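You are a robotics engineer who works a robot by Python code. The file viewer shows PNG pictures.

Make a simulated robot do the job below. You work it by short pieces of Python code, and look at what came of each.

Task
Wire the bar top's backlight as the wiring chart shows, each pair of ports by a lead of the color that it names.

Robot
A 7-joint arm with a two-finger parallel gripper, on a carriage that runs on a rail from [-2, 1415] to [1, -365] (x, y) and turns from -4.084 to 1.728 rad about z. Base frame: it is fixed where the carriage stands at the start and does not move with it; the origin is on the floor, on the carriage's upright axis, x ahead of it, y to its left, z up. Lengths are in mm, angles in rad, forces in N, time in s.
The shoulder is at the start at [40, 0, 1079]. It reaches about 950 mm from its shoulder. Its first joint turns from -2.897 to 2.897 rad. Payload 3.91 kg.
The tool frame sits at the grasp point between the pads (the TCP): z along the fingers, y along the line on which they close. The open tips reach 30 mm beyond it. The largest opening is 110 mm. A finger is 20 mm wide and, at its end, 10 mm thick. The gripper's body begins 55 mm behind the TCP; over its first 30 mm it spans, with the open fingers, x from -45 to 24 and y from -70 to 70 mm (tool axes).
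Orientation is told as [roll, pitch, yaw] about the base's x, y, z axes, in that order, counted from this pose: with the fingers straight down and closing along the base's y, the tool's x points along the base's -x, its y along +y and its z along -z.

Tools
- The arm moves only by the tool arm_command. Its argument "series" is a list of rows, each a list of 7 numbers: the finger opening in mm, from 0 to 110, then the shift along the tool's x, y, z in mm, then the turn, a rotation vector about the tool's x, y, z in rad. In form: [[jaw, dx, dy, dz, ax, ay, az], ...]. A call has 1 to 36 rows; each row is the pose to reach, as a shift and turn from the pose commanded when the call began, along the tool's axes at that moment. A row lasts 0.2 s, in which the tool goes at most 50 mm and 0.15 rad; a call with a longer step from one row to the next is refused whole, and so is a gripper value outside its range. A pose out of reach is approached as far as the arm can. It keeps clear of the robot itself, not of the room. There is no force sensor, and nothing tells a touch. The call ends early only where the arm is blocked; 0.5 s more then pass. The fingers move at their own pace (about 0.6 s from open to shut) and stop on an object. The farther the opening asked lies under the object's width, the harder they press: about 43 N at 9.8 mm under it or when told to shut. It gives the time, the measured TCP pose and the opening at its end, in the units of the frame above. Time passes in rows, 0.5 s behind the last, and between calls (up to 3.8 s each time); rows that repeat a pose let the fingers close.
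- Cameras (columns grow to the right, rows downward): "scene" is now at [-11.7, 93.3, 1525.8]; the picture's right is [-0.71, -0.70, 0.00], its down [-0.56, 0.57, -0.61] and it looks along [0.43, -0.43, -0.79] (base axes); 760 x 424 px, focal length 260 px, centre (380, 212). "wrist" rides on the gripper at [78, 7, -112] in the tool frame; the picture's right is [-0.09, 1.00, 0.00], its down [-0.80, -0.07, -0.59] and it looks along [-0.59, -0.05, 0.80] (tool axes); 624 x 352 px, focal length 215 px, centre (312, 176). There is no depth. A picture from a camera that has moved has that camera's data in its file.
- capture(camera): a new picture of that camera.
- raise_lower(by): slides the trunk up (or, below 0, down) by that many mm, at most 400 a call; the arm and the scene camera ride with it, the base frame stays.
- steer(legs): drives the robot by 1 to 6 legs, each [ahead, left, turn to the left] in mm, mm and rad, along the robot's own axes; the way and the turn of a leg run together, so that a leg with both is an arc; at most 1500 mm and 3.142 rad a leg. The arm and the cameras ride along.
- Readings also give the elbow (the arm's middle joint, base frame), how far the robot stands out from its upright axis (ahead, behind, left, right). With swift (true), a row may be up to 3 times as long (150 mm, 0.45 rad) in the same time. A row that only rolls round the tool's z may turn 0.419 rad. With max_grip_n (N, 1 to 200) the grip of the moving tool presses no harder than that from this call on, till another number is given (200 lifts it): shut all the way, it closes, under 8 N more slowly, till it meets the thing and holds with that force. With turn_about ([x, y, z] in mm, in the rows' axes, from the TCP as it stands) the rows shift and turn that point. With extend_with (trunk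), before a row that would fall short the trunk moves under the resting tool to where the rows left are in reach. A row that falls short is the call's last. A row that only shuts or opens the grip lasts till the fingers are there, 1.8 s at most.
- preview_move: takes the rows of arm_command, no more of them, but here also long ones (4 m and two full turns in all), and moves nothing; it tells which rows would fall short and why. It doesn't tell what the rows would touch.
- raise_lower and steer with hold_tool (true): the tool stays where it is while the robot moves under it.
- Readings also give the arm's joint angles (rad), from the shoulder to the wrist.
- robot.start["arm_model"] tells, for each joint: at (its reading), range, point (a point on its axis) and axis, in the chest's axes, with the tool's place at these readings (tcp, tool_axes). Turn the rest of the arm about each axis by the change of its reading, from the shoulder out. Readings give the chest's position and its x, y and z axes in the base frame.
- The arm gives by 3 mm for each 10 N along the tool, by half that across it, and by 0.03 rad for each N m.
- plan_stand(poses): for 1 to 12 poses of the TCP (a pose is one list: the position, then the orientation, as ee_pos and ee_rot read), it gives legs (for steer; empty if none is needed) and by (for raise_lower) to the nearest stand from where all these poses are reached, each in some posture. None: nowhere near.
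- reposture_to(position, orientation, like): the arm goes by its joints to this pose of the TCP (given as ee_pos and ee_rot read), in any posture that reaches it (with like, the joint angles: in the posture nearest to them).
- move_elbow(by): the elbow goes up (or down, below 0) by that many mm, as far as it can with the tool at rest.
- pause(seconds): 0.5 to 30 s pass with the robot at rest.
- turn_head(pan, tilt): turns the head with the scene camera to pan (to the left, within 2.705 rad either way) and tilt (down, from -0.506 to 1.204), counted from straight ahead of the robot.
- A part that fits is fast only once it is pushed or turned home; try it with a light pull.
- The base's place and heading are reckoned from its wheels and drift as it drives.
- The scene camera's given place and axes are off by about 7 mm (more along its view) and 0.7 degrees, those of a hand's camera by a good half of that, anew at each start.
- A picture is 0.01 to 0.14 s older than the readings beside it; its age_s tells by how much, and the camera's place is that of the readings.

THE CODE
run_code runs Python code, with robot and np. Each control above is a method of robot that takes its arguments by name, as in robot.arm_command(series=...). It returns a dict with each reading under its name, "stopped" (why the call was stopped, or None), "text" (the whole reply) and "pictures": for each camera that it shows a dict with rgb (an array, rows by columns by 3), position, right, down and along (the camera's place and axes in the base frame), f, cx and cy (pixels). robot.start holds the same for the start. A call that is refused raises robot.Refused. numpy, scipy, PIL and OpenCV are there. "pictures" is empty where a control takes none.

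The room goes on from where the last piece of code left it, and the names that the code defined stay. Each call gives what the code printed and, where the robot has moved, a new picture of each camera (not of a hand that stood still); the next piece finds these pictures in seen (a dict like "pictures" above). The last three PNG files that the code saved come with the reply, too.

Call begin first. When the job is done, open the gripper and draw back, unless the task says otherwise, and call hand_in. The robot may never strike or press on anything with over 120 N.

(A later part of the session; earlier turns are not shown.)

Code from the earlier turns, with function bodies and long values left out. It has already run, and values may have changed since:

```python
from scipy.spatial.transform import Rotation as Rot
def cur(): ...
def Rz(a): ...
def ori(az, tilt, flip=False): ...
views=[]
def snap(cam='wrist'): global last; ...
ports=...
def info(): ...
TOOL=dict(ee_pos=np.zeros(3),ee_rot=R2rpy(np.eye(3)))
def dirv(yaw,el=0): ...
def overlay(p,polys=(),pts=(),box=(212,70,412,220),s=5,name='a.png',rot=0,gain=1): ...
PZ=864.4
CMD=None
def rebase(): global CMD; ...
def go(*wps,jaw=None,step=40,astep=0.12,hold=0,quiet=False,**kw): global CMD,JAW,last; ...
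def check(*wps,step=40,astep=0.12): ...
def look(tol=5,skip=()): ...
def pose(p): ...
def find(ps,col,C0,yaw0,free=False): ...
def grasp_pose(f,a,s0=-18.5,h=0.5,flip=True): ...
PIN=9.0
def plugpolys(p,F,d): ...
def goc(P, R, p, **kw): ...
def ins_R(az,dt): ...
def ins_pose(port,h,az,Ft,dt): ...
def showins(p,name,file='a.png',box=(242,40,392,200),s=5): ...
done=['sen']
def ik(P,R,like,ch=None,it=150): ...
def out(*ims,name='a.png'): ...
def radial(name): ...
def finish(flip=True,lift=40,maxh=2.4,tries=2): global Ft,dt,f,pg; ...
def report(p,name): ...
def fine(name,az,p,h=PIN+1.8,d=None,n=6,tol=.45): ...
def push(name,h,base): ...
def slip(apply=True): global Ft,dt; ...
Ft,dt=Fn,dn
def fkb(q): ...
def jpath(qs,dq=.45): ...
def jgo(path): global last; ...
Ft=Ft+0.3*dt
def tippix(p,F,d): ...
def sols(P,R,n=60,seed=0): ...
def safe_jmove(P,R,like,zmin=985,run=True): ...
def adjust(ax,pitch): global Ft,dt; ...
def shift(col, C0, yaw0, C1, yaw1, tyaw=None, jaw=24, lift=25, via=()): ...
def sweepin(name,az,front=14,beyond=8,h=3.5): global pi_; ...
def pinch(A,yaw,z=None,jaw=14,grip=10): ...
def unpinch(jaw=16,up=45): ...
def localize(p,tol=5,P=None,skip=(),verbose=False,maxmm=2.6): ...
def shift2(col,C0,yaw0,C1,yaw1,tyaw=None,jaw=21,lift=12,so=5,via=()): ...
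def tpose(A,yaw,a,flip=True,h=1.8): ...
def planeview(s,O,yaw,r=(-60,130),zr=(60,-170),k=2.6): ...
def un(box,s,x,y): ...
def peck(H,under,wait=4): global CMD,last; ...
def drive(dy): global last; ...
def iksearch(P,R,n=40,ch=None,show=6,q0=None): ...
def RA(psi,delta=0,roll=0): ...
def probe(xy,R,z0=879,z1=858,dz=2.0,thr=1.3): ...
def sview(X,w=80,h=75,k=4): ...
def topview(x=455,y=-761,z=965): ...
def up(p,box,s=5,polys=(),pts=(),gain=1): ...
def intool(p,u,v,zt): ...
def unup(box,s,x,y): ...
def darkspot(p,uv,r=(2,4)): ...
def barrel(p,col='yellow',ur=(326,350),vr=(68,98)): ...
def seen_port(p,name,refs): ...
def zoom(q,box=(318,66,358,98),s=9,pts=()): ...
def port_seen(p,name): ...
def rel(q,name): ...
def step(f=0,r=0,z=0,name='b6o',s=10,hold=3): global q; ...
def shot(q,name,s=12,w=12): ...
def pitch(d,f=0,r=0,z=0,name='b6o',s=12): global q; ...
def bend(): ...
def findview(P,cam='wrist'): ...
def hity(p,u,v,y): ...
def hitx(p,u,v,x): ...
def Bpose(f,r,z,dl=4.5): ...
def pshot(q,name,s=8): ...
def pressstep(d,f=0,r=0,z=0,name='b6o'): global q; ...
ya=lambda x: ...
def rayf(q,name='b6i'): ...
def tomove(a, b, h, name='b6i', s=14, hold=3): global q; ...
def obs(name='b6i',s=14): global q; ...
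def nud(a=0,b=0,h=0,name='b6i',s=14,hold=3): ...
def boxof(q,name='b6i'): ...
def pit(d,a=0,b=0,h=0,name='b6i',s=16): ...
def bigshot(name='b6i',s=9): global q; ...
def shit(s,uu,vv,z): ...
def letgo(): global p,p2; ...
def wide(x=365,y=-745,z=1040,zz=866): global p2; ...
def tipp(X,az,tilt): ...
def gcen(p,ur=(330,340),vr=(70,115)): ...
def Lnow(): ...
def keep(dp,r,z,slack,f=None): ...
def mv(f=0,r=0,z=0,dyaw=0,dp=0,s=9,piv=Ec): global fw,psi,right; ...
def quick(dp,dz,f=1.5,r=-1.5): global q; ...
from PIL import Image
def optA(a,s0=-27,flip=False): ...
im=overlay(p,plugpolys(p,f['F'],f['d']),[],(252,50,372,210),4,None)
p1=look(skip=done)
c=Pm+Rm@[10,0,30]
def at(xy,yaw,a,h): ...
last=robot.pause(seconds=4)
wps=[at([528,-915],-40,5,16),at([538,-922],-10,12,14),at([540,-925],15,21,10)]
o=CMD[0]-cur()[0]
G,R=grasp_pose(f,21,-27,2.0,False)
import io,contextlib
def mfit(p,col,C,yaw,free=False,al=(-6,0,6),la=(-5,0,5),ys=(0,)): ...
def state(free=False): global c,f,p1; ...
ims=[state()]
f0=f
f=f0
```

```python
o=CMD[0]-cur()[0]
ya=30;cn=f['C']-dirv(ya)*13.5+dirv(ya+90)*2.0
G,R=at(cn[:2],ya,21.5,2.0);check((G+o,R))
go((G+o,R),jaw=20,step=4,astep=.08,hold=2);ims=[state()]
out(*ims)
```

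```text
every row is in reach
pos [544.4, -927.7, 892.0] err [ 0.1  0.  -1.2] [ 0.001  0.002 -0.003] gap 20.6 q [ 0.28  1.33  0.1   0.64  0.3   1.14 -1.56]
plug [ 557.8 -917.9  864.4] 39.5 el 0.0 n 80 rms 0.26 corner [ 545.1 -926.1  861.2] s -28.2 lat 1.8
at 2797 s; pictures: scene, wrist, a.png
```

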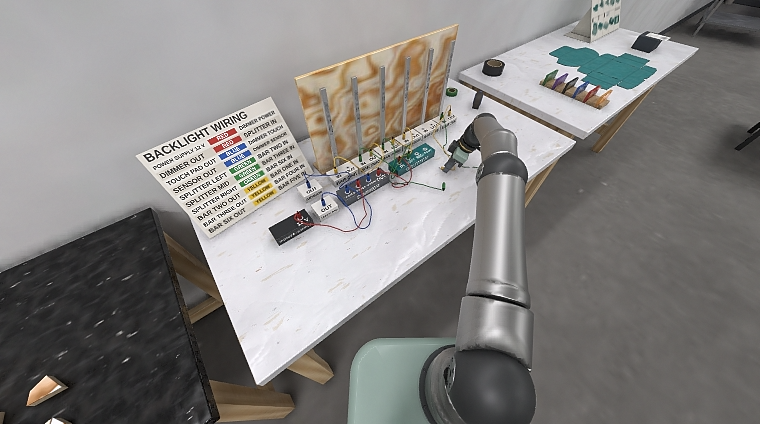

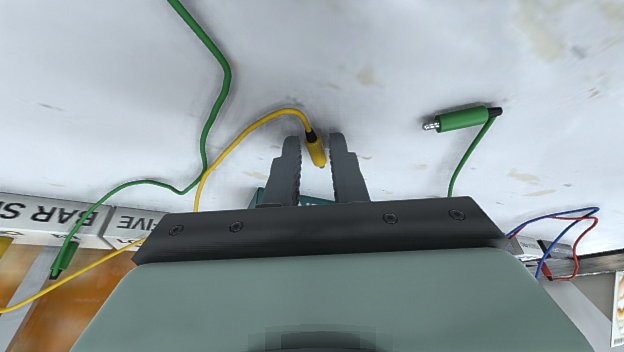

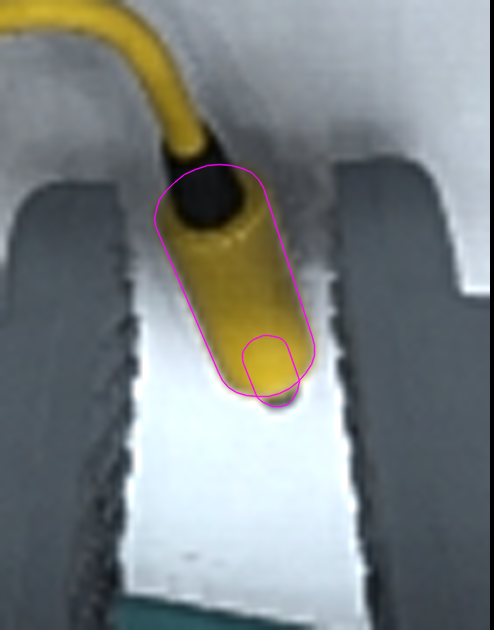

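```python
o=CMD[0]-pose(p1)[0]
G,R=grasp_pose(f,21.5,-26.5,1.0,False);check((G+o,R))
go((G+o,R),step=3,astep=.06,hold=2);ims=[state()]
im=finish(flip=False,lift=25);print(last['finger_gap']);slip(False)
out(ims[0],im)
```

```text
every row is in reach
pos [544.8, -926.9, 891.9] err [-2.   1.4  0.3] [-0.002  0.005  0.001] gap 20.5 q [ 0.27  1.46  0.11  0.37  0.27  1.33 -1.67]
plug [ 558.  -917.6  864.4] 39.7 el 0.0 n 78 rms 0.19 corner [ 546.8 -926.6  860.1] s -27.5 lat 0.2
corner over contact height -0.2
plug yellow [ 558.2 -917.5  864.4   39.8    0. ] rms 0.2 n 76
Ft [-17.4   -0.15  36.13] dt [-0.932  0.003  0.362]
pos [546.0, -928.3, 917.2] err [-0.8 -0.   0.6] [-0.001  0.004 -0.008] gap 10.1 q [ 0.28  1.41  0.12  0.4   0.26  1.35 -1.66]
10.1
code49:9: RuntimeWarning: invalid value encountered in scalar divide
  G=sg*(V[14:]-V[:-14]);k=G.argmax();w=np.clip(G-.7*G[k],0,None)*(abs(np.arange(len(G))-k)<20);sk=(w*s[7:-7]).sum()/w.sum()
Traceback (most recent call last):
  File "code381", line 4, in <module>
    im=finish(flip=False,lift=25);print(last['finger_gap']);slip(False)
                                                            ~~~~^^^^^^^
  File "code53", line 5, in slip
    Fn,dn=slipfit(views[k-1],pg,f['col'],Ft,dt)
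          ~~~~~~~^^^^^^^^^^^^^^^^^^^^^^^^^^^^^^
  File "code49", line 18, in slipfit
    s=least_squares(lambda y:np.r_[(markpred(*mod(y))-m)/[.12,.25,.12],y/[3,5,.5]],np.zeros(3))
ValueError: Residuals are not finite in the initial point.
at 2800 s; pictures: scene, wrist
```

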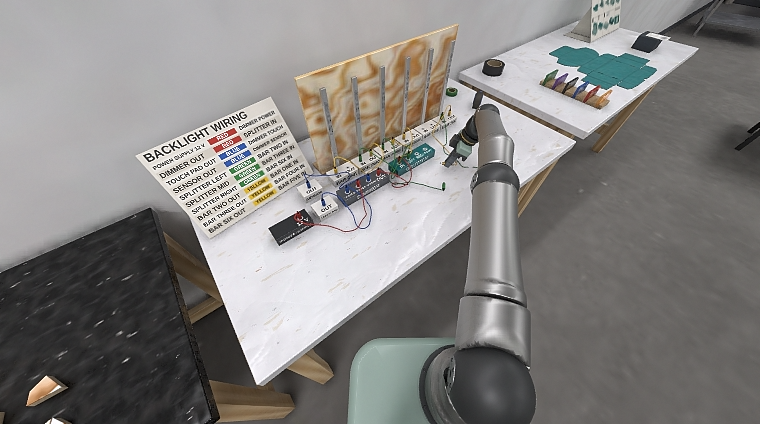

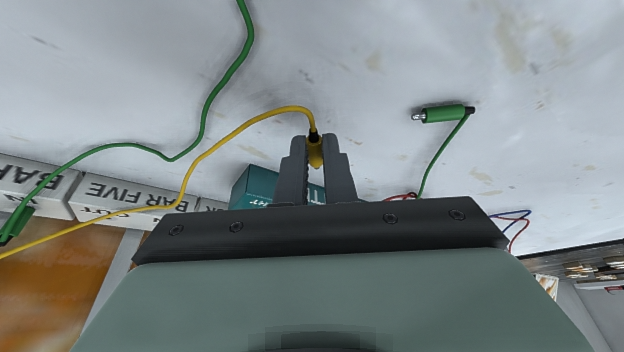

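```python
k=[i for i,v in enumerate(views) if v is pg][0];pb=views[k-1]
print(Ft,dt)
box=(298,120,334,180)
out(overlay(pb,plugpolys(TOOL,Ft,dt),[],box,13,None,gain=1.4),overlay(pg,plugpolys(TOOL,Ft,dt),[],box,13,None,gain=1.4),overlay(pg,[],[],box,13,None,gain=1.7))
```

```text
[-17.39689181  -0.          36.12636206] [-0.93233232  0.          0.36160261]
at 2800 s; pictures: a.png
```

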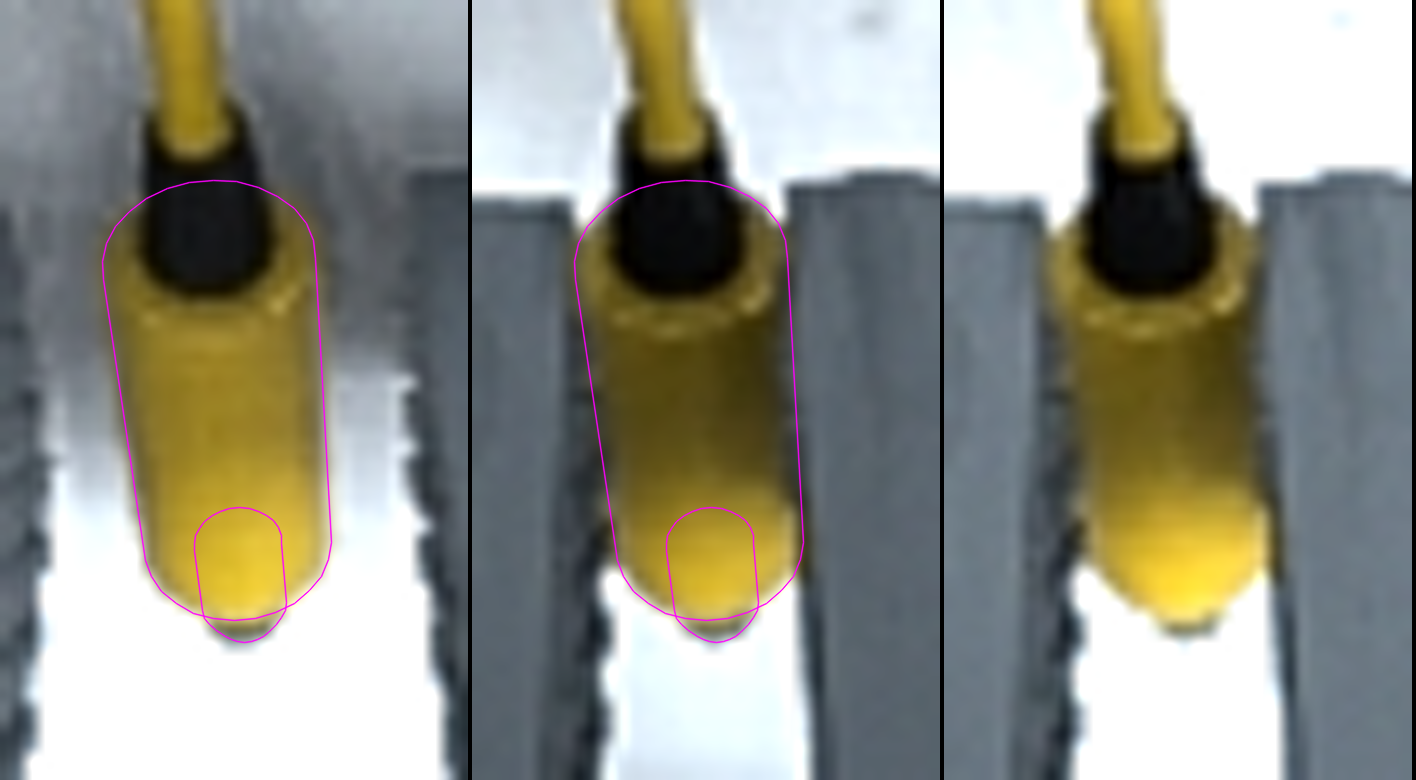

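```python
az5=radial('b5i');print(az5)
R5=ins_R(az5,dt);P5,_=ins_pose(ports['b5i'],0,az5,Ft,dt);print(P5,'body low',(P5+R5@[-45,0,-55]).round(1))
qA=np.array(last['joint angles'],float)
qB,e,el,w=ik(np.array([525,-905,975.]),ori(60,8),[0.3,1.15,0.25,0.8,-0.1,1.2,-1.9]);print(qB.round(2),e)
qC,e,el,w=ik(np.array([535,-910,985.]),ori(az5,8,True)@Rz(25),[0.35,1.05,0.5,0.9,-0.5,1.15,-2.4]);print(qC.round(2),e)
qD,e,el,w=ik(np.array([590,-915,995.]),ori(az5,35,True),[0.35,1.05,0.6,1.1,-0.9,0.65,-2.6]);print(qD.round(2),e,el)
qE,e,el,w=ik(np.array([660,-935,1000.]),ori(az5,55,True),[0.35,1.2,0.8,0.9,-1.4,0.45,-2.4]);print(qE.round(2),e,el)
def audit(qs,q0=None):
    q0=np.array(last['joint angles'],float) if q0 is None else q0
    for q1 in qs:
        for s_ in (.25,.5,.75,1):
            q_=q0+(q1-q0)*s_;P_,R_,_=fkb(q_);rl=P_+R_@(Ft-dt*35)
            print(P_.round(0),'z axis',R_[:,2].round(2),'cable span',np.linalg.norm(rl-[772,-1169,931]).round(0),'q6',q_[5].round(2))
        q0=q1
audit([qB,qC,qD,qE])
```

```text
-39.26471916016355
[ 750.91481202 -983.84488611  925.29364697] body low [ 698.6 -941.1  903.2]
[ 0.27  1.17  0.24  0.71 -0.09  1.31 -1.84] 3.3659032630814097e-13
[ 0.38  1.09  0.54  0.94 -0.53  1.09 -2.59] 1.4561792860887974e-13
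[ 0.45  1.02  0.62  1.24 -0.92  0.5  -2.64] 3.410605131648481e-13 [ 205.01114041 -686.43495669 1307.56335518]
[ 0.46  1.19  0.82  1.15 -1.88  0.38 -1.91] 2.0009065111038244e-13 [ 215.39521978 -707.96459613 1250.02491942]
[ 539. -925.  929.] z axis [ 0.23  0.21 -0.95] cable span 338.0 q6 1.34
[ 535. -920.  944.] z axis [ 0.17  0.19 -0.97] cable span 344.0 q6 1.33
[ 530. -913.  959.] z axis [ 0.12  0.16 -0.98] cable span 351.0 q6 1.32
[ 525. -905.  975.] z axis [ 0.07  0.12 -0.99] cable span 359.0 q6 1.31
[ 523. -908.  974.] z axis [ 0.07  0.07 -1.  ] cable span 354.0 q6 1.26
[ 525. -910.  975.] z axis [ 0.07  0.02 -1.  ] cable span 348.0 q6 1.2
[ 528. -911.  978.] z axis [ 0.08 -0.03 -1.  ] cable span 341.0 q6 1.14
[ 535. -910.  985.] z axis [ 0.11 -0.09 -0.99] cable span 335.0 q6 1.09
[ 545. -920.  983.] z axis [ 0.17 -0.19 -0.97] cable span 318.0 q6 0.94
[ 558. -924.  984.] z axis [ 0.25 -0.27 -0.93] cable span 304.0 q6 0.79
[ 573. -923.  988.] z axis [ 0.34 -0.33 -0.88] cable span 295.0 q6 0.65
[ 590. -915.  995.] z axis [ 0.44 -0.36 -0.82] cable span 292.0 q6 0.5
[ 606. -924.  993.] z axis [ 0.48 -0.42 -0.77] cable span 276.0 q6 0.47
[ 623. -930.  994.] z axis [ 0.52 -0.47 -0.71] cable span 261.0 q6 0.44
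[ 642. -934.  996.] z axis [ 0.58 -0.5  -0.64] cable span 251.0 q6 0.41
[ 660. -935. 1000.] z axis [ 0.63 -0.52 -0.57] cable span 244.0 q6 0.38
at 2800 s; pictures: none, as the robot has not moved
```

```python
jgo(jpath([qB,qC,qD],.45))
p=snap();ims=[overlay(p,[],[],(232,0,412,210),3,None)]
last=robot.raise_lower(by=-160,hold_tool=True);print(last['text']);rebase()
p=look(skip=done);ims.append(overlay(p,[],[],(232,0,412,210),3,None));out(*ims)
```

```text
q [0.442, 1.011, 0.618, 1.239, -0.92, 0.494, -2.634] elbow [206.0, -682.3, 1311.3] chest [0.2, -368.8, 1135.3]
clock: 2808.7
ee_pos: [589.9, -914.4, 997.7]
ee_rot: [0.001, 0.615, 2.456]
finger_gap: 10.2
joint angles: [0.49, 0.878, 0.794, 1.086, -0.785, 0.799, -2.808]
elbow: [185.2, -662.9, 1200.3]
trunk travel left (down, up): [-421.0, 169.0]
robot x, y, heading: [-0.6, -367.2, -0.651]
stands out: [826.0, 1307.0, 1654.0, 235.0]
chest position: [0.6, -369.0, 976.5]
chest axes: [[0.7943, -0.6075, 0.0001], [0.6075, 0.7943, 0.0], [-0.0001, 0.0, 1.0]]
head pan, tilt: [0.0, 0.899]
at 2809 s; pictures: scene, wrist, a.png
```

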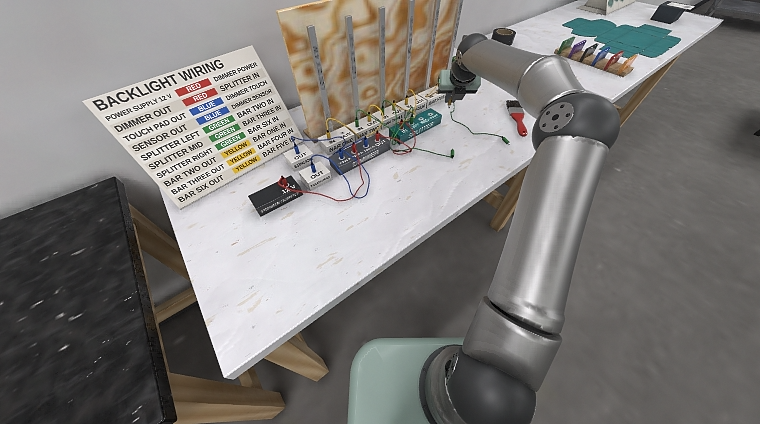

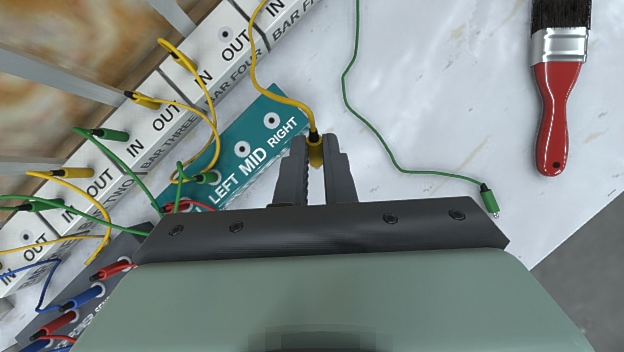

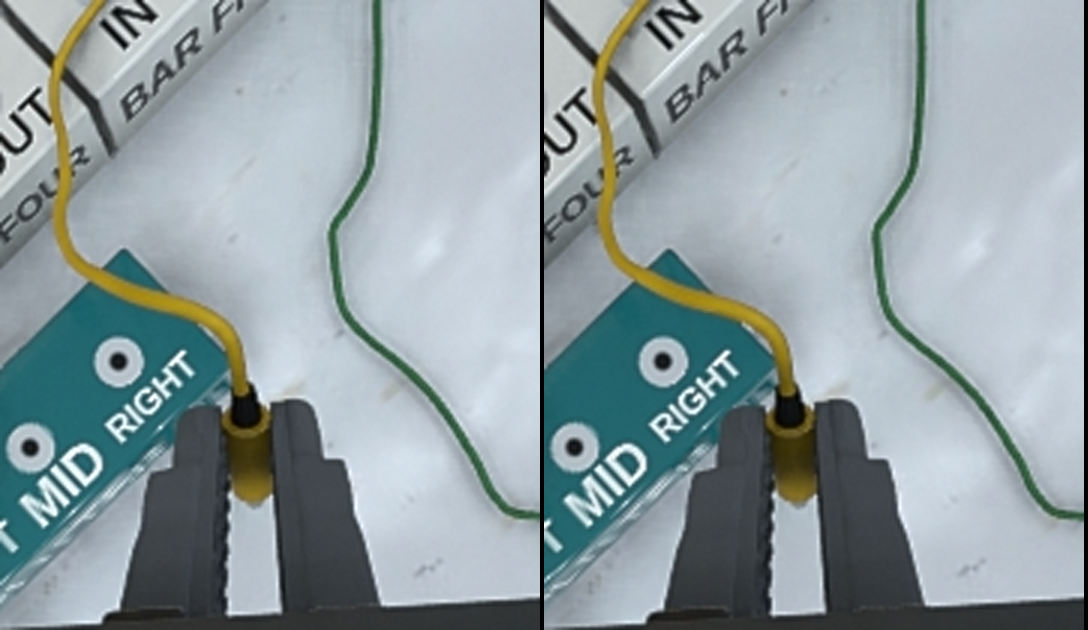

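```python
P5h=P5+[0,0,PIN+25]-dirv(az5)*20
W=[(np.array([630,-915,1000.]),ori(az5,52,True)),(np.array([675,-930,990.]),R5),(P5h,R5),(P5+[0,0,PIN+7],R5),(P5,R5)]
q_=np.array(last['joint angles'],float)
for P_,R_ in W:
    q_,e,el,w=ik(P_,R_,q_);print(P_.round(0),q_.round(2),round(e,1),el.round(0),w.round(0))
check(*W)
```

```text
[ 630. -915. 1000.] [ 0.4   0.82  0.6   1.22 -0.95  0.38 -2.53] 0.0 [ 198. -642. 1214.] [ 505. -813. 1126.]
[ 675. -930.  990.] [-0.03  0.85 -0.14  1.21 -0.49 -0.14 -2.56] 0.0 [ 282. -578. 1198.] [ 527. -809. 1064.]
[ 735. -971.  959.] [ 0.08  1.15  0.13  0.7  -0.52  0.1  -2.73] 0.0 [ 305. -632. 1096.] [ 587. -850. 1033.]
[ 751. -984.  941.] [ 0.09  1.33  0.28  0.41 -0.5   0.23 -2.9 ] 0.0 [ 317. -641. 1033.] [ 603. -863. 1015.]
[ 751. -984.  925.] [ 0.09  1.34  0.26  0.43 -0.51  0.19 -2.88] 0.0 [ 318. -642. 1028.] [ 603. -863.  999.]
every row is in reach
at 2809 s; pictures: scene, wrist
```

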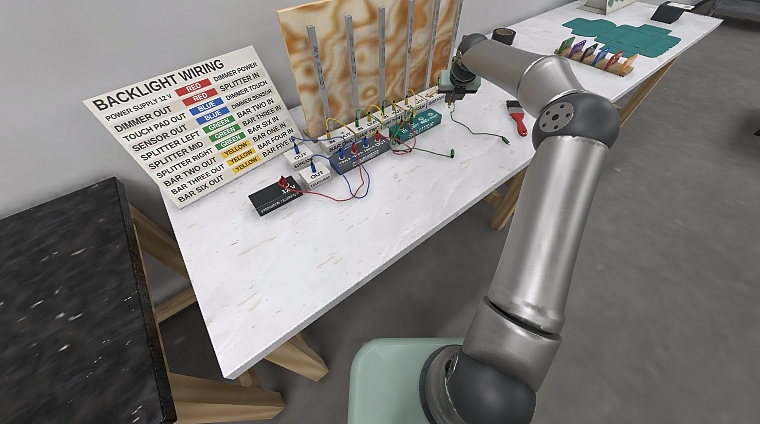

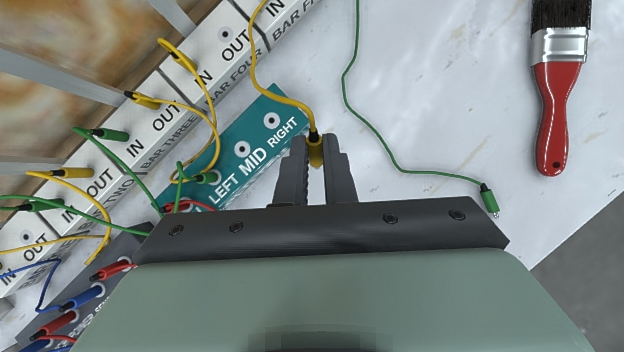

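```python
def wp(D,zw,tilt):
    R_=ori(az5,tilt,True);return np.r_[0,-369,zw]+dirv(az5)*D+R_[:,2]*205,R_
qs=[];q_=np.array(last['joint angles'],float)
for D,zw,t in [(725,1145,42),(745,1115,54),(758,1075,64)]:
    P_,R_=wp(D,zw,t);lk=q_.copy();lk[2]=1.0;q_,e,el,w=ik(P_,R_,lk);qs.append(q_);print(P_.round(0),q_.round(2),round(e,1),el.round(0))
P5h=P5+[0,0,PIN+30]-dirv(az5)*10
lk=q_.copy();lk[2]=1.0;q_,e,el,w=ik(P5h,R5,lk);qs.append(q_);print(P5h.round(0),q_.round(2),round(e,1),el.round(0))
for hh in (16,0):
    q_,e,el,w=ik(P5+[0,0,hh],R5,q_);print(hh,q_.round(2),round(e,1),el.round(0))
audit(qs)
```

```text
[ 668. -915.  993.] [ 0.34  1.03  0.82  0.85 -0.94  0.78 -2.74] 0.0 [ 239. -662. 1152.]
[ 705. -945.  995.] [ 0.3   1.13  0.84  0.73 -1.11  0.59 -2.68] 0.0 [ 260. -666. 1117.]
[ 730. -965.  985.] [ 0.27  1.2   0.81  0.66 -1.29  0.4  -2.53] 0.0 [ 274. -667. 1089.]
[ 743. -978.  964.] [ 0.24  1.3   0.84  0.57 -1.45  0.32 -2.44] 0.0 [ 288. -666. 1055.]
16 [ 0.19  1.4   0.92  0.41 -1.38  0.33 -2.62] 0.0 [ 305. -657. 1020.]
0 [ 0.2   1.41  0.89  0.43 -1.41  0.31 -2.57] 0.0 [ 305. -658. 1015.]
[ 612. -914.  997.] z axis [ 0.47 -0.38 -0.8 ] cable span 282.0 q6 0.79
[ 631. -915.  997.] z axis [ 0.49 -0.4  -0.78] cable span 272.0 q6 0.79
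[ 650. -915.  995.] z axis [ 0.5  -0.41 -0.76] cable span 264.0 q6 0.78
[ 667. -915.  993.] z axis [ 0.52 -0.42 -0.74] cable span 257.0 q6 0.78
[ 678. -923.  993.] z axis [ 0.55 -0.45 -0.71] cable span 246.0 q6 0.73
[ 687. -931.  994.] z axis [ 0.58 -0.47 -0.67] cable span 236.0 q6 0.68
[ 697. -939.  994.] z axis [ 0.6  -0.49 -0.63] cable span 228.0 q6 0.64
[ 705. -945.  995.] z axis [ 0.63 -0.51 -0.59] cable span 220.0 q6 0.59
[ 711. -952.  992.] z axis [ 0.64 -0.53 -0.55] cable span 212.0 q6 0.54
[ 717. -957.  990.] z axis [ 0.66 -0.55 -0.51] cable span 205.0 q6 0.5
[ 723. -962.  988.] z axis [ 0.68 -0.56 -0.48] cable span 200.0 q6 0.45
[ 729. -965.  985.] z axis [ 0.7  -0.57 -0.44] cable span 196.0 q6 0.4
[ 733. -969.  980.] z axis [ 0.7  -0.58 -0.42] cable span 191.0 q6 0.38
[ 737. -972.  975.] z axis [ 0.71 -0.58 -0.4 ] cable span 187.0 q6 0.36
[ 740. -975.  970.] z axis [ 0.72 -0.59 -0.38] cable span 183.0 q6 0.34
[ 743. -977.  964.] z axis [ 0.72 -0.59 -0.36] cable span 179.0 q6 0.32
at 2809 s; pictures: none, as the robot has not moved
```

```python
jgo(jpath(qs[:3],.3))
pi_=look(skip=done);report(pi_,'b5i')
out(showins(pi_,'b5i',None,(212,0,422,210),4),sview(np.array([700,-940,930.]),50,42,9))
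```

```text
q [0.253, 1.199, 0.759, 0.646, -1.204, 0.394, -2.578] elbow [276.2, -663.0, 1087.4] chest [0.9, -369.6, 975.0]
face [-23.76  19.83  56.03] n 1
at 2812 s; pictures: scene, wrist, a.png
```

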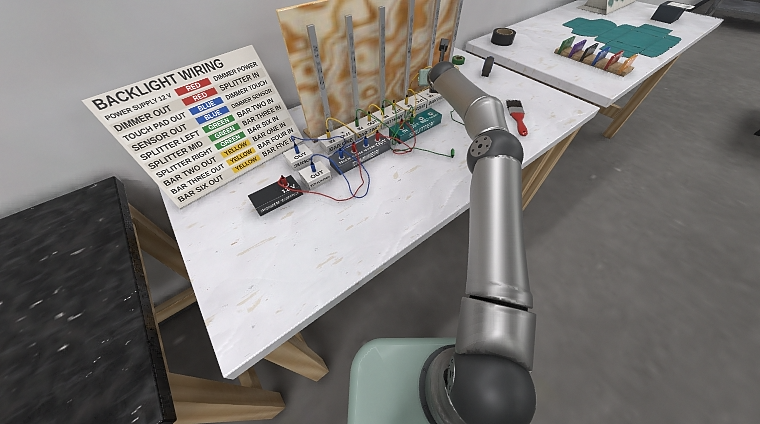

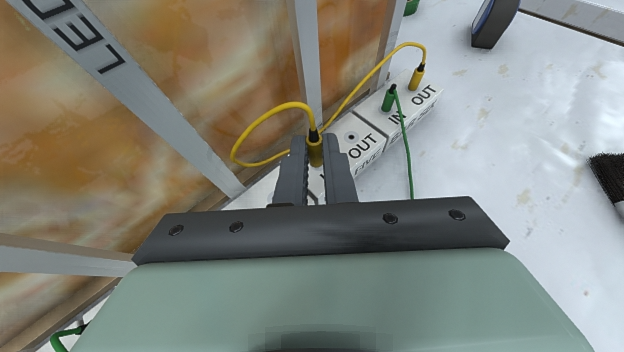

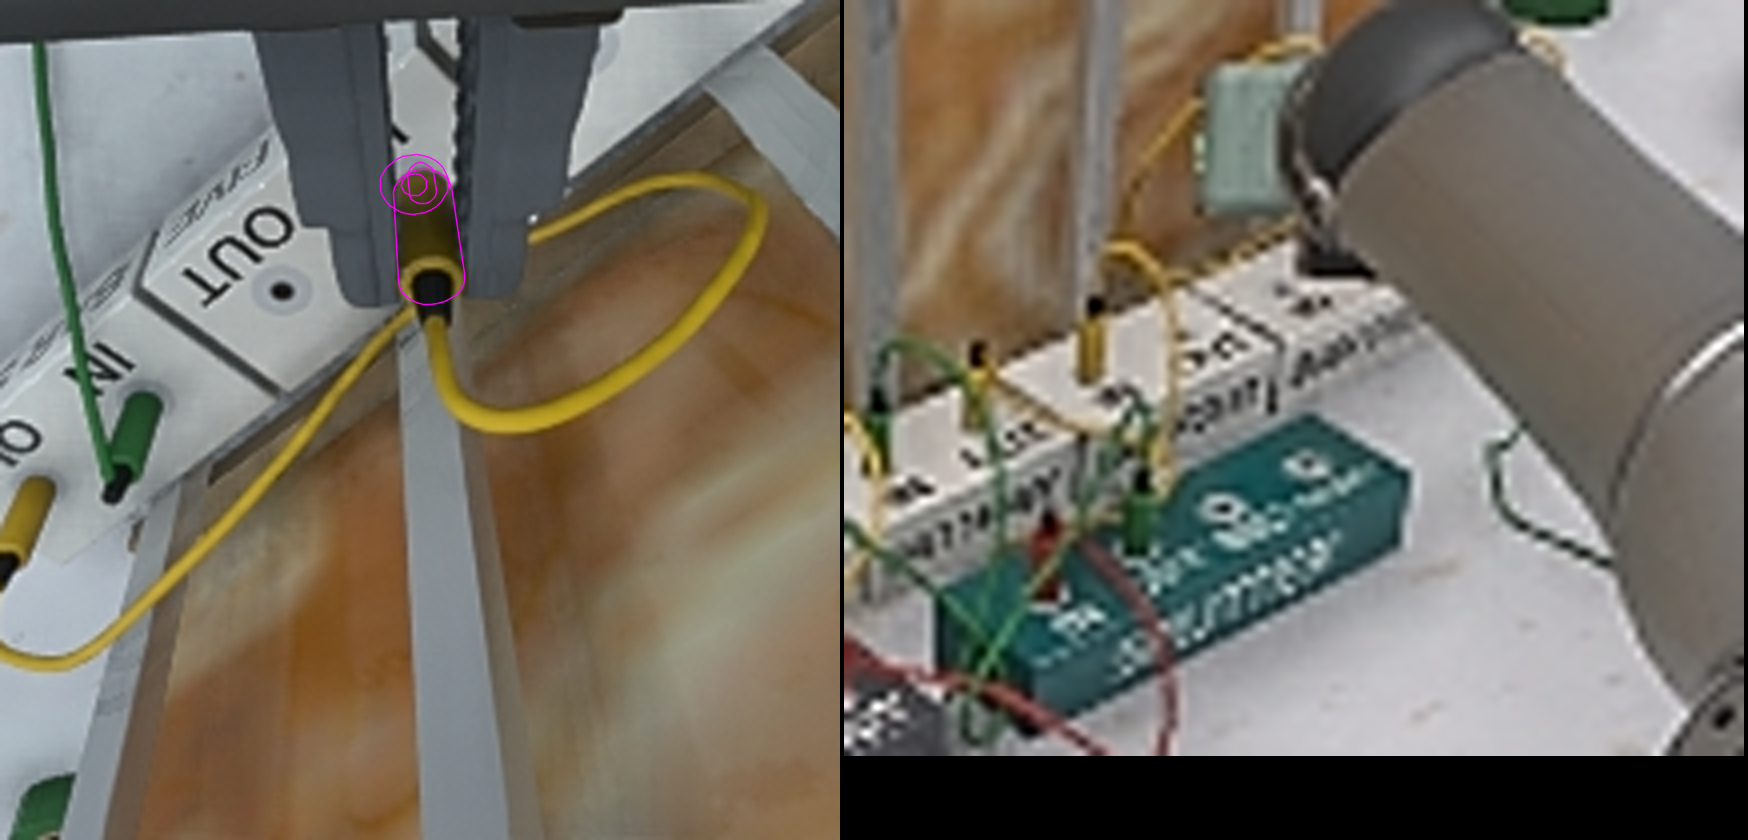

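```python
jgo(jpath(qs[3:],.3))
pi_=look(skip=done);report(pi_,'b5i');ims=[showins(pi_,'b5i',None,(252,90,392,210),5)]
P,R=ins_pose(ports['b5i'],PIN+14,az5,Ft,dt);goc(P,R,pi_,step=6,hold=2)
pi_=look(skip=done);report(pi_,'b5i');print(pi_['det']);ims.append(showins(pi_,'b5i',None,(252,90,392,210),5));info()
out(*ims);Image.fromarray(sview(np.array([700,-940,930.]),50,42,9)).save('b.png')
```

```text
q [0.229, 1.297, 0.805, 0.55, -1.367, 0.314, -2.499] elbow [291.3, -664.3, 1054.7] chest [0.9, -369.9, 975.8]
face [-7.96  5.98 37.36] n 2
pos [753.1, -983.5, 949.2] err [1.8 1.7 0.5] [-0.005  0.003  0.003] gap 10.2 q [ 0.18  1.39  0.89  0.38 -1.3   0.34 -2.69]
face [ 1.29  0.53 23.67] n 2
{'b5i': array([319.12194526, 177.73285117]), 'b5o': array([358.87838346, 146.67827791])}
q [0.176, 1.391, 0.888, 0.377, -1.299, 0.335, -2.69] elbow [307.8, -652.8, 1019.5] chest [0.8, -369.8, 975.8]
at 2814 s; pictures: scene, wrist, a.png, b.png
```

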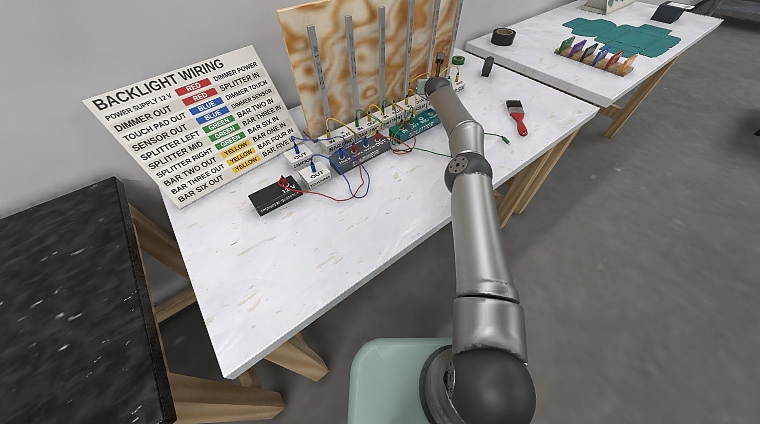

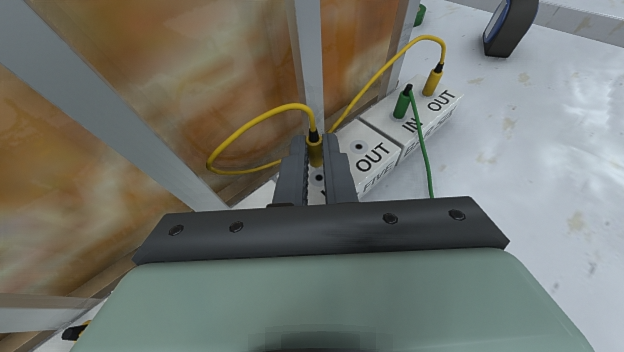

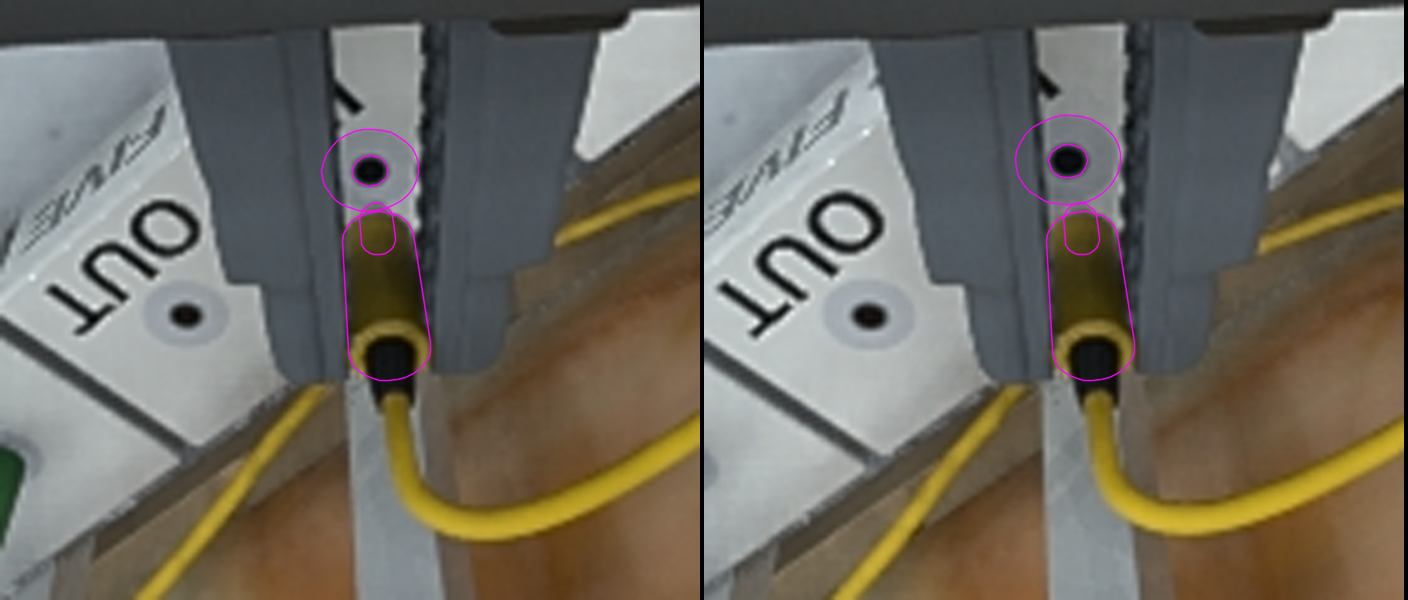

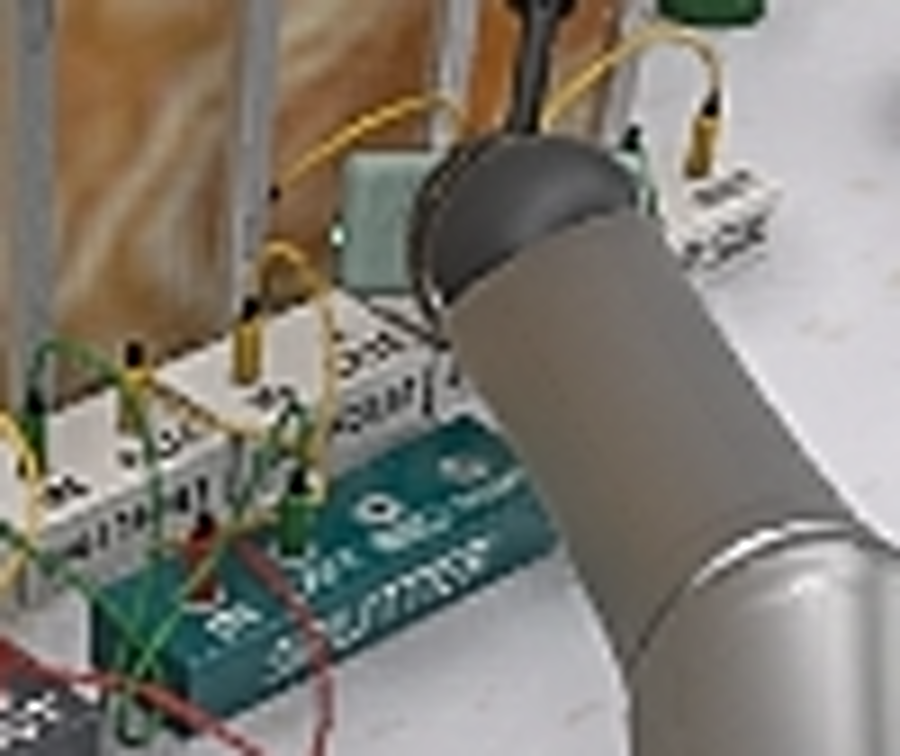

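```python
name='b5i';box=(292,125,342,195)
P,R=ins_pose(ports[name],PIN+7,az5,Ft,dt);goc(P,R,pi_,step=5,hold=2,quiet=True);p=look(skip=done);report(p,name);ims=[showins(p,name,None,box,9)]
b_=-(dirv(az5)*.8-dirv(az5+90)*.25)[:2]
pref=fine(name,az5,p,h=PIN+2.5,d=b_);ims.append(showins(pref,name,None,box,9));ims.append(overlay(pref,[],[],box,9,None,180,gain=1.4));info()
out(*ims)
```

```text
face [ 0.03 -0.76 15.04] n 2
fine face [-0.54  0.24 12.3 ] n 1
fine face [-0.71  0.13 11.07] n 1
fine face [ 0.5   0.79 11.96] n 1
fine face [-0.15 -0.4  11.38] n 1
q [0.183, 1.389, 0.836, 0.414, -1.328, 0.307, -2.595] elbow [305.1, -656.1, 1020.2] chest [0.8, -369.9, 975.8]
at 2817 s; pictures: scene, wrist, a.png
```

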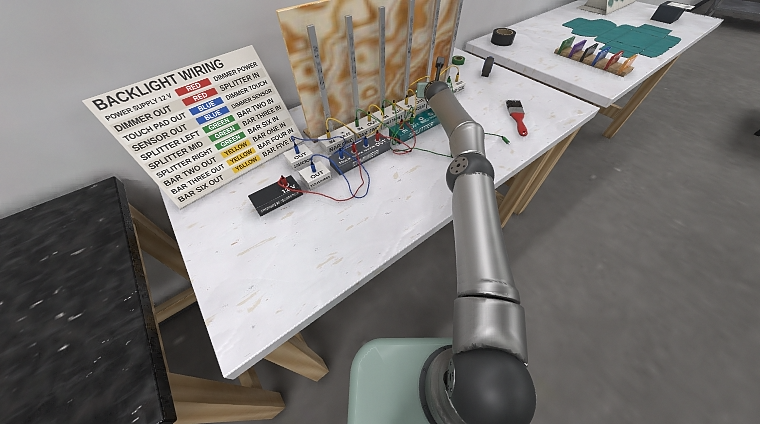

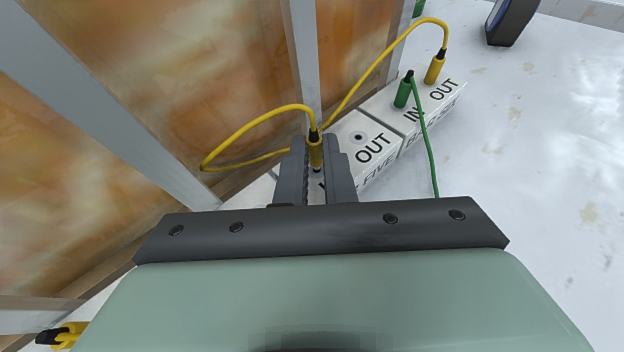

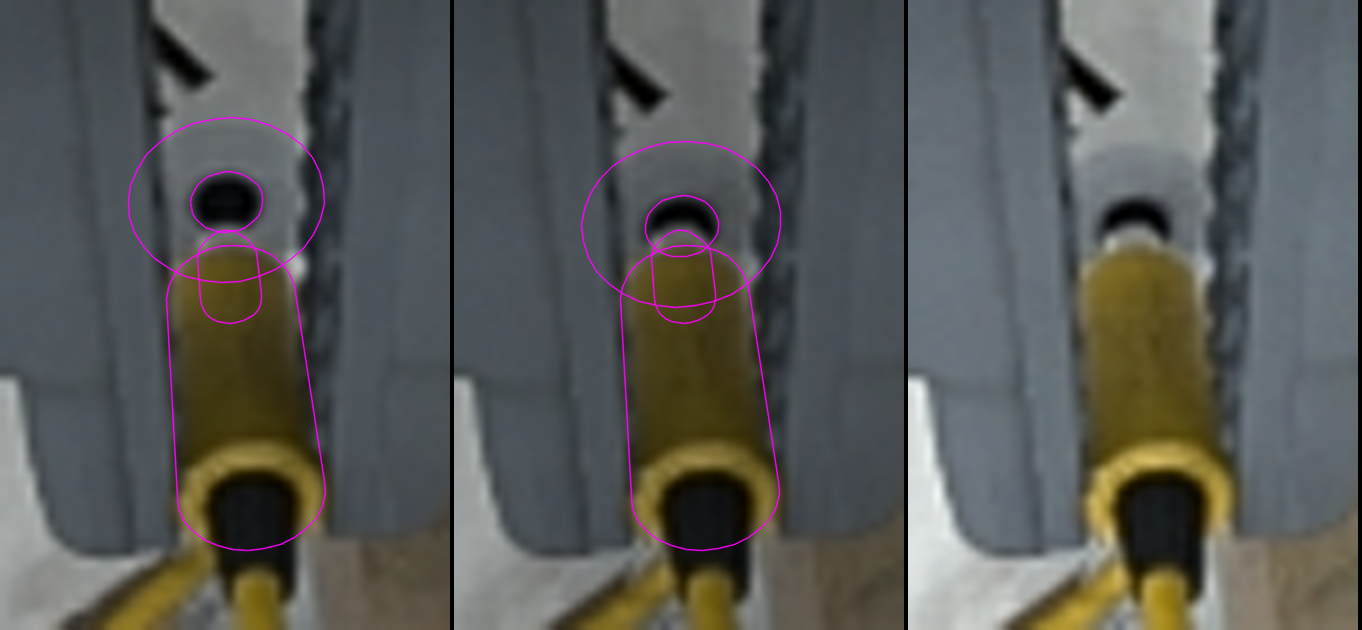

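```python
Pm,Rm=pose(pref);base=(CMD[0].copy(),CMD[1].copy(),(Pm+Rm@Ft-ports[name])[2]);ims=[]
for h in [8,5,2]:
    p,z=push(name,h,base);ims.append(overlay(p,plugpolys(TOOL,Ft,dt)[:1],[],box,9,None,180,gain=1.4))
    if z-h>4.5: break
out(*ims)
```

```text
cmd h 8 face [-0.11 -0.79  7.79] n 1
cmd h 5 face [ 0.34 -0.47  6.61] n 1
cmd h 2 face [ 0.32 -0.57  4.83] n 1
at 2818 s; pictures: scene, wrist, a.png
```

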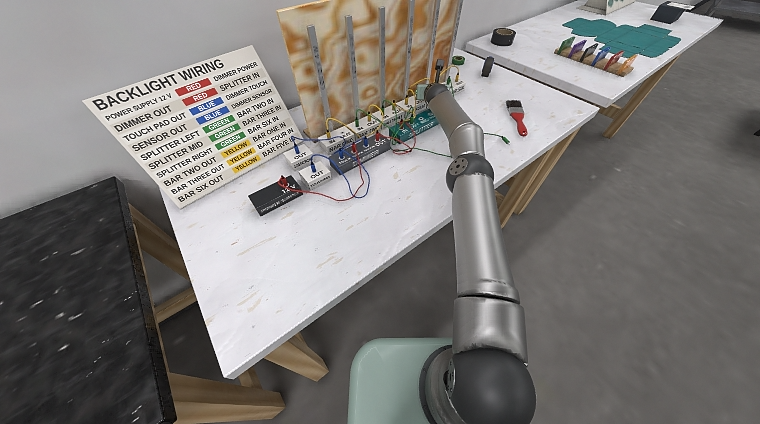

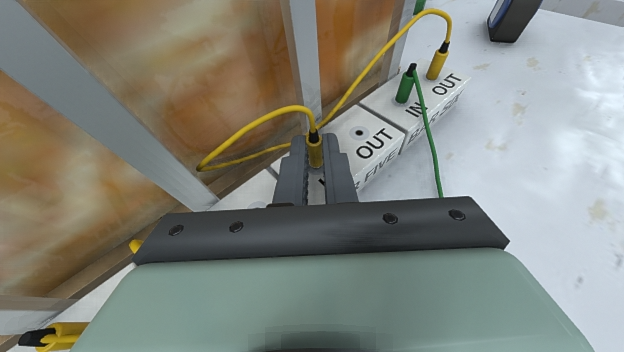

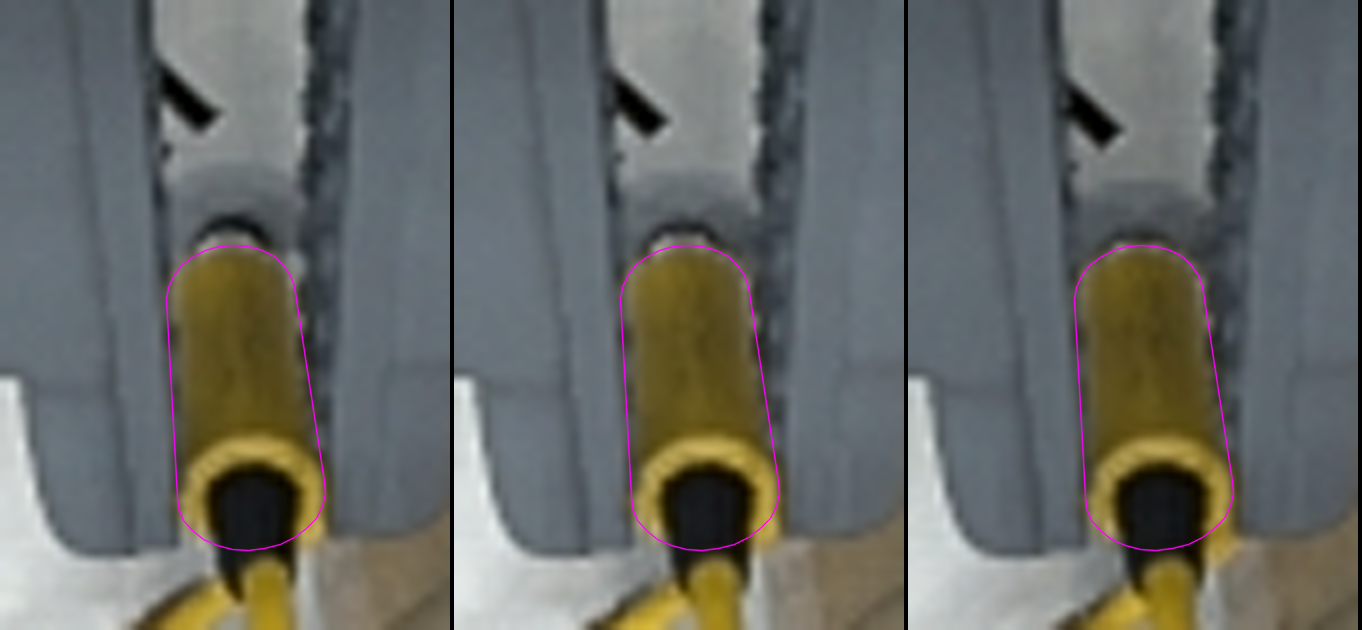

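```python
ims=[]
for h in [-1,-3.5,-6,-8]:
    p,z=push(name,h,base);ims.append(overlay(p,plugpolys(TOOL,Ft,dt)[:1],[],box,8,None,180,gain=1.4));print('   rot err',Rot.from_matrix(CMD[1].T@cur()[1]).as_rotvec().round(3))
    if z<0.6: break
out(*ims);Image.fromarray(sview(np.array([700,-940,930.]),50,42,9)).save('b.png')
```

```text
cmd h -1 face [ 0.03 -0.05  4.46] n 1
   rot err [-0.001  0.011  0.001]
cmd h -3.5 face [ 0.5  -0.72  2.6 ] n 1
   rot err [0.    0.015 0.   ]
cmd h -6 face [ 0.09 -0.1   0.54] n 1
   rot err [-0.001  0.014 -0.001]
at 2820 s; pictures: scene, wrist, a.png, b.png
```

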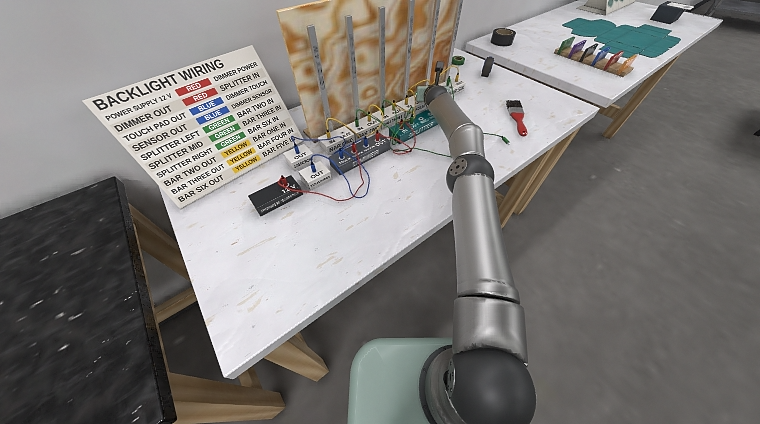

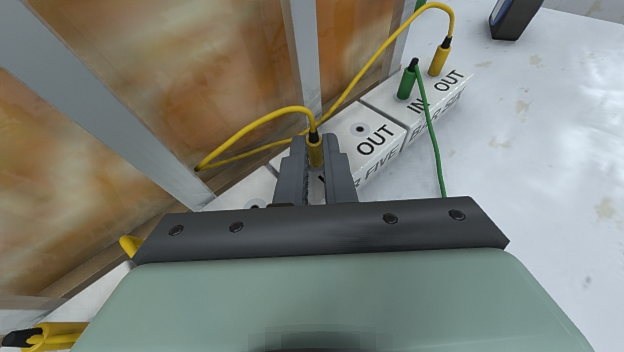

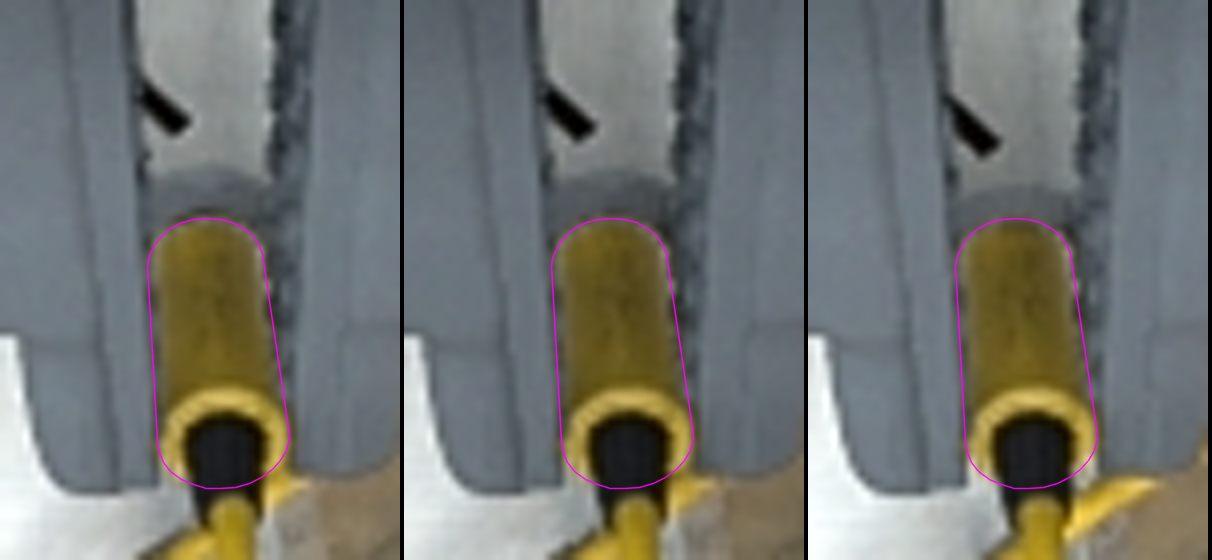

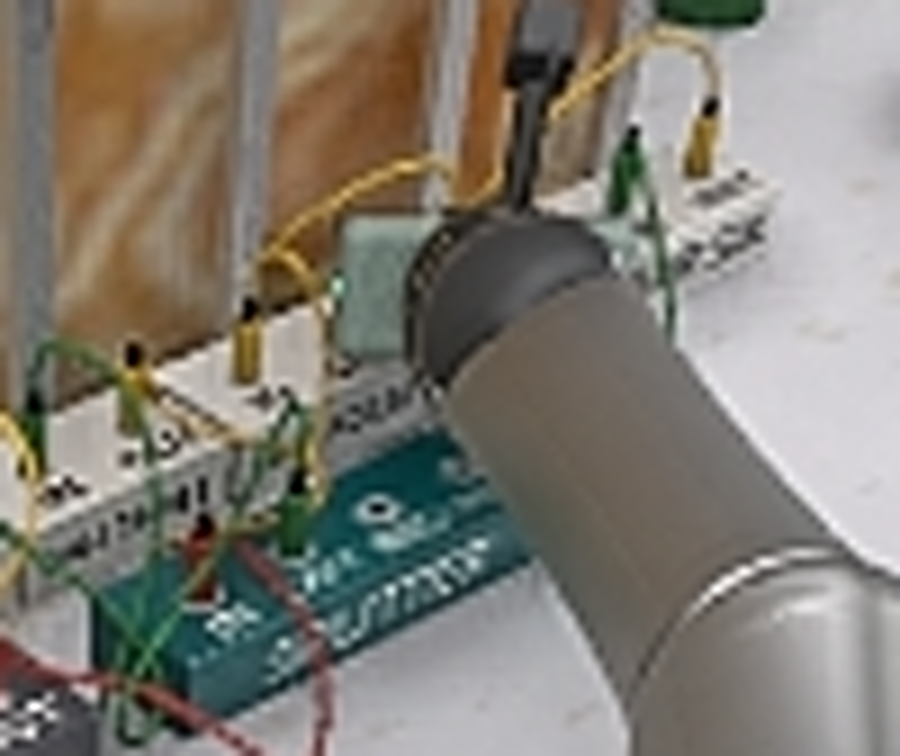

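```python
ims=[]
for h in [-8.5,-10,-3,2,3.5,-7,-1]:
    p,z=push(name,h,base);print('   rot err',Rot.from_matrix(CMD[1].T@cur()[1]).as_rotvec().round(3))
    if h in(-10,3.5,-1): ims.append(overlay(p,plugpolys(TOOL,Ft,dt)[:1],[],box,8,None,180,gain=1.4))
out(*ims)
```

```text
cmd h -8.5 face [ 0.32 -0.23 -1.34] n 1
   rot err [-0.001  0.017 -0.001]
cmd h -10 face [ 0.53 -0.41 -1.54] n 1
   rot err [-0.003  0.018  0.   ]
cmd h -3 face [ 0.28 -0.29 -1.43] n 1
   rot err [-0.     0.009 -0.002]
cmd h 2 face [ 0.14  0.04 -1.06] n 1
   rot err [-0.003  0.004 -0.002]
cmd h 3.5 face [ 0.98 -0.9  -2.17] n 1
   rot err [-0.007 -0.004 -0.002]
cmd h -7 face [ 0.53 -0.49 -1.6 ] n 1
   rot err [-0.002  0.01   0.001]
cmd h -1 face [ 0.6  -0.7  -1.85] n 1
   rot err [-0.001  0.004 -0.001]
at 2824 s; pictures: scene, wrist, a.png
```

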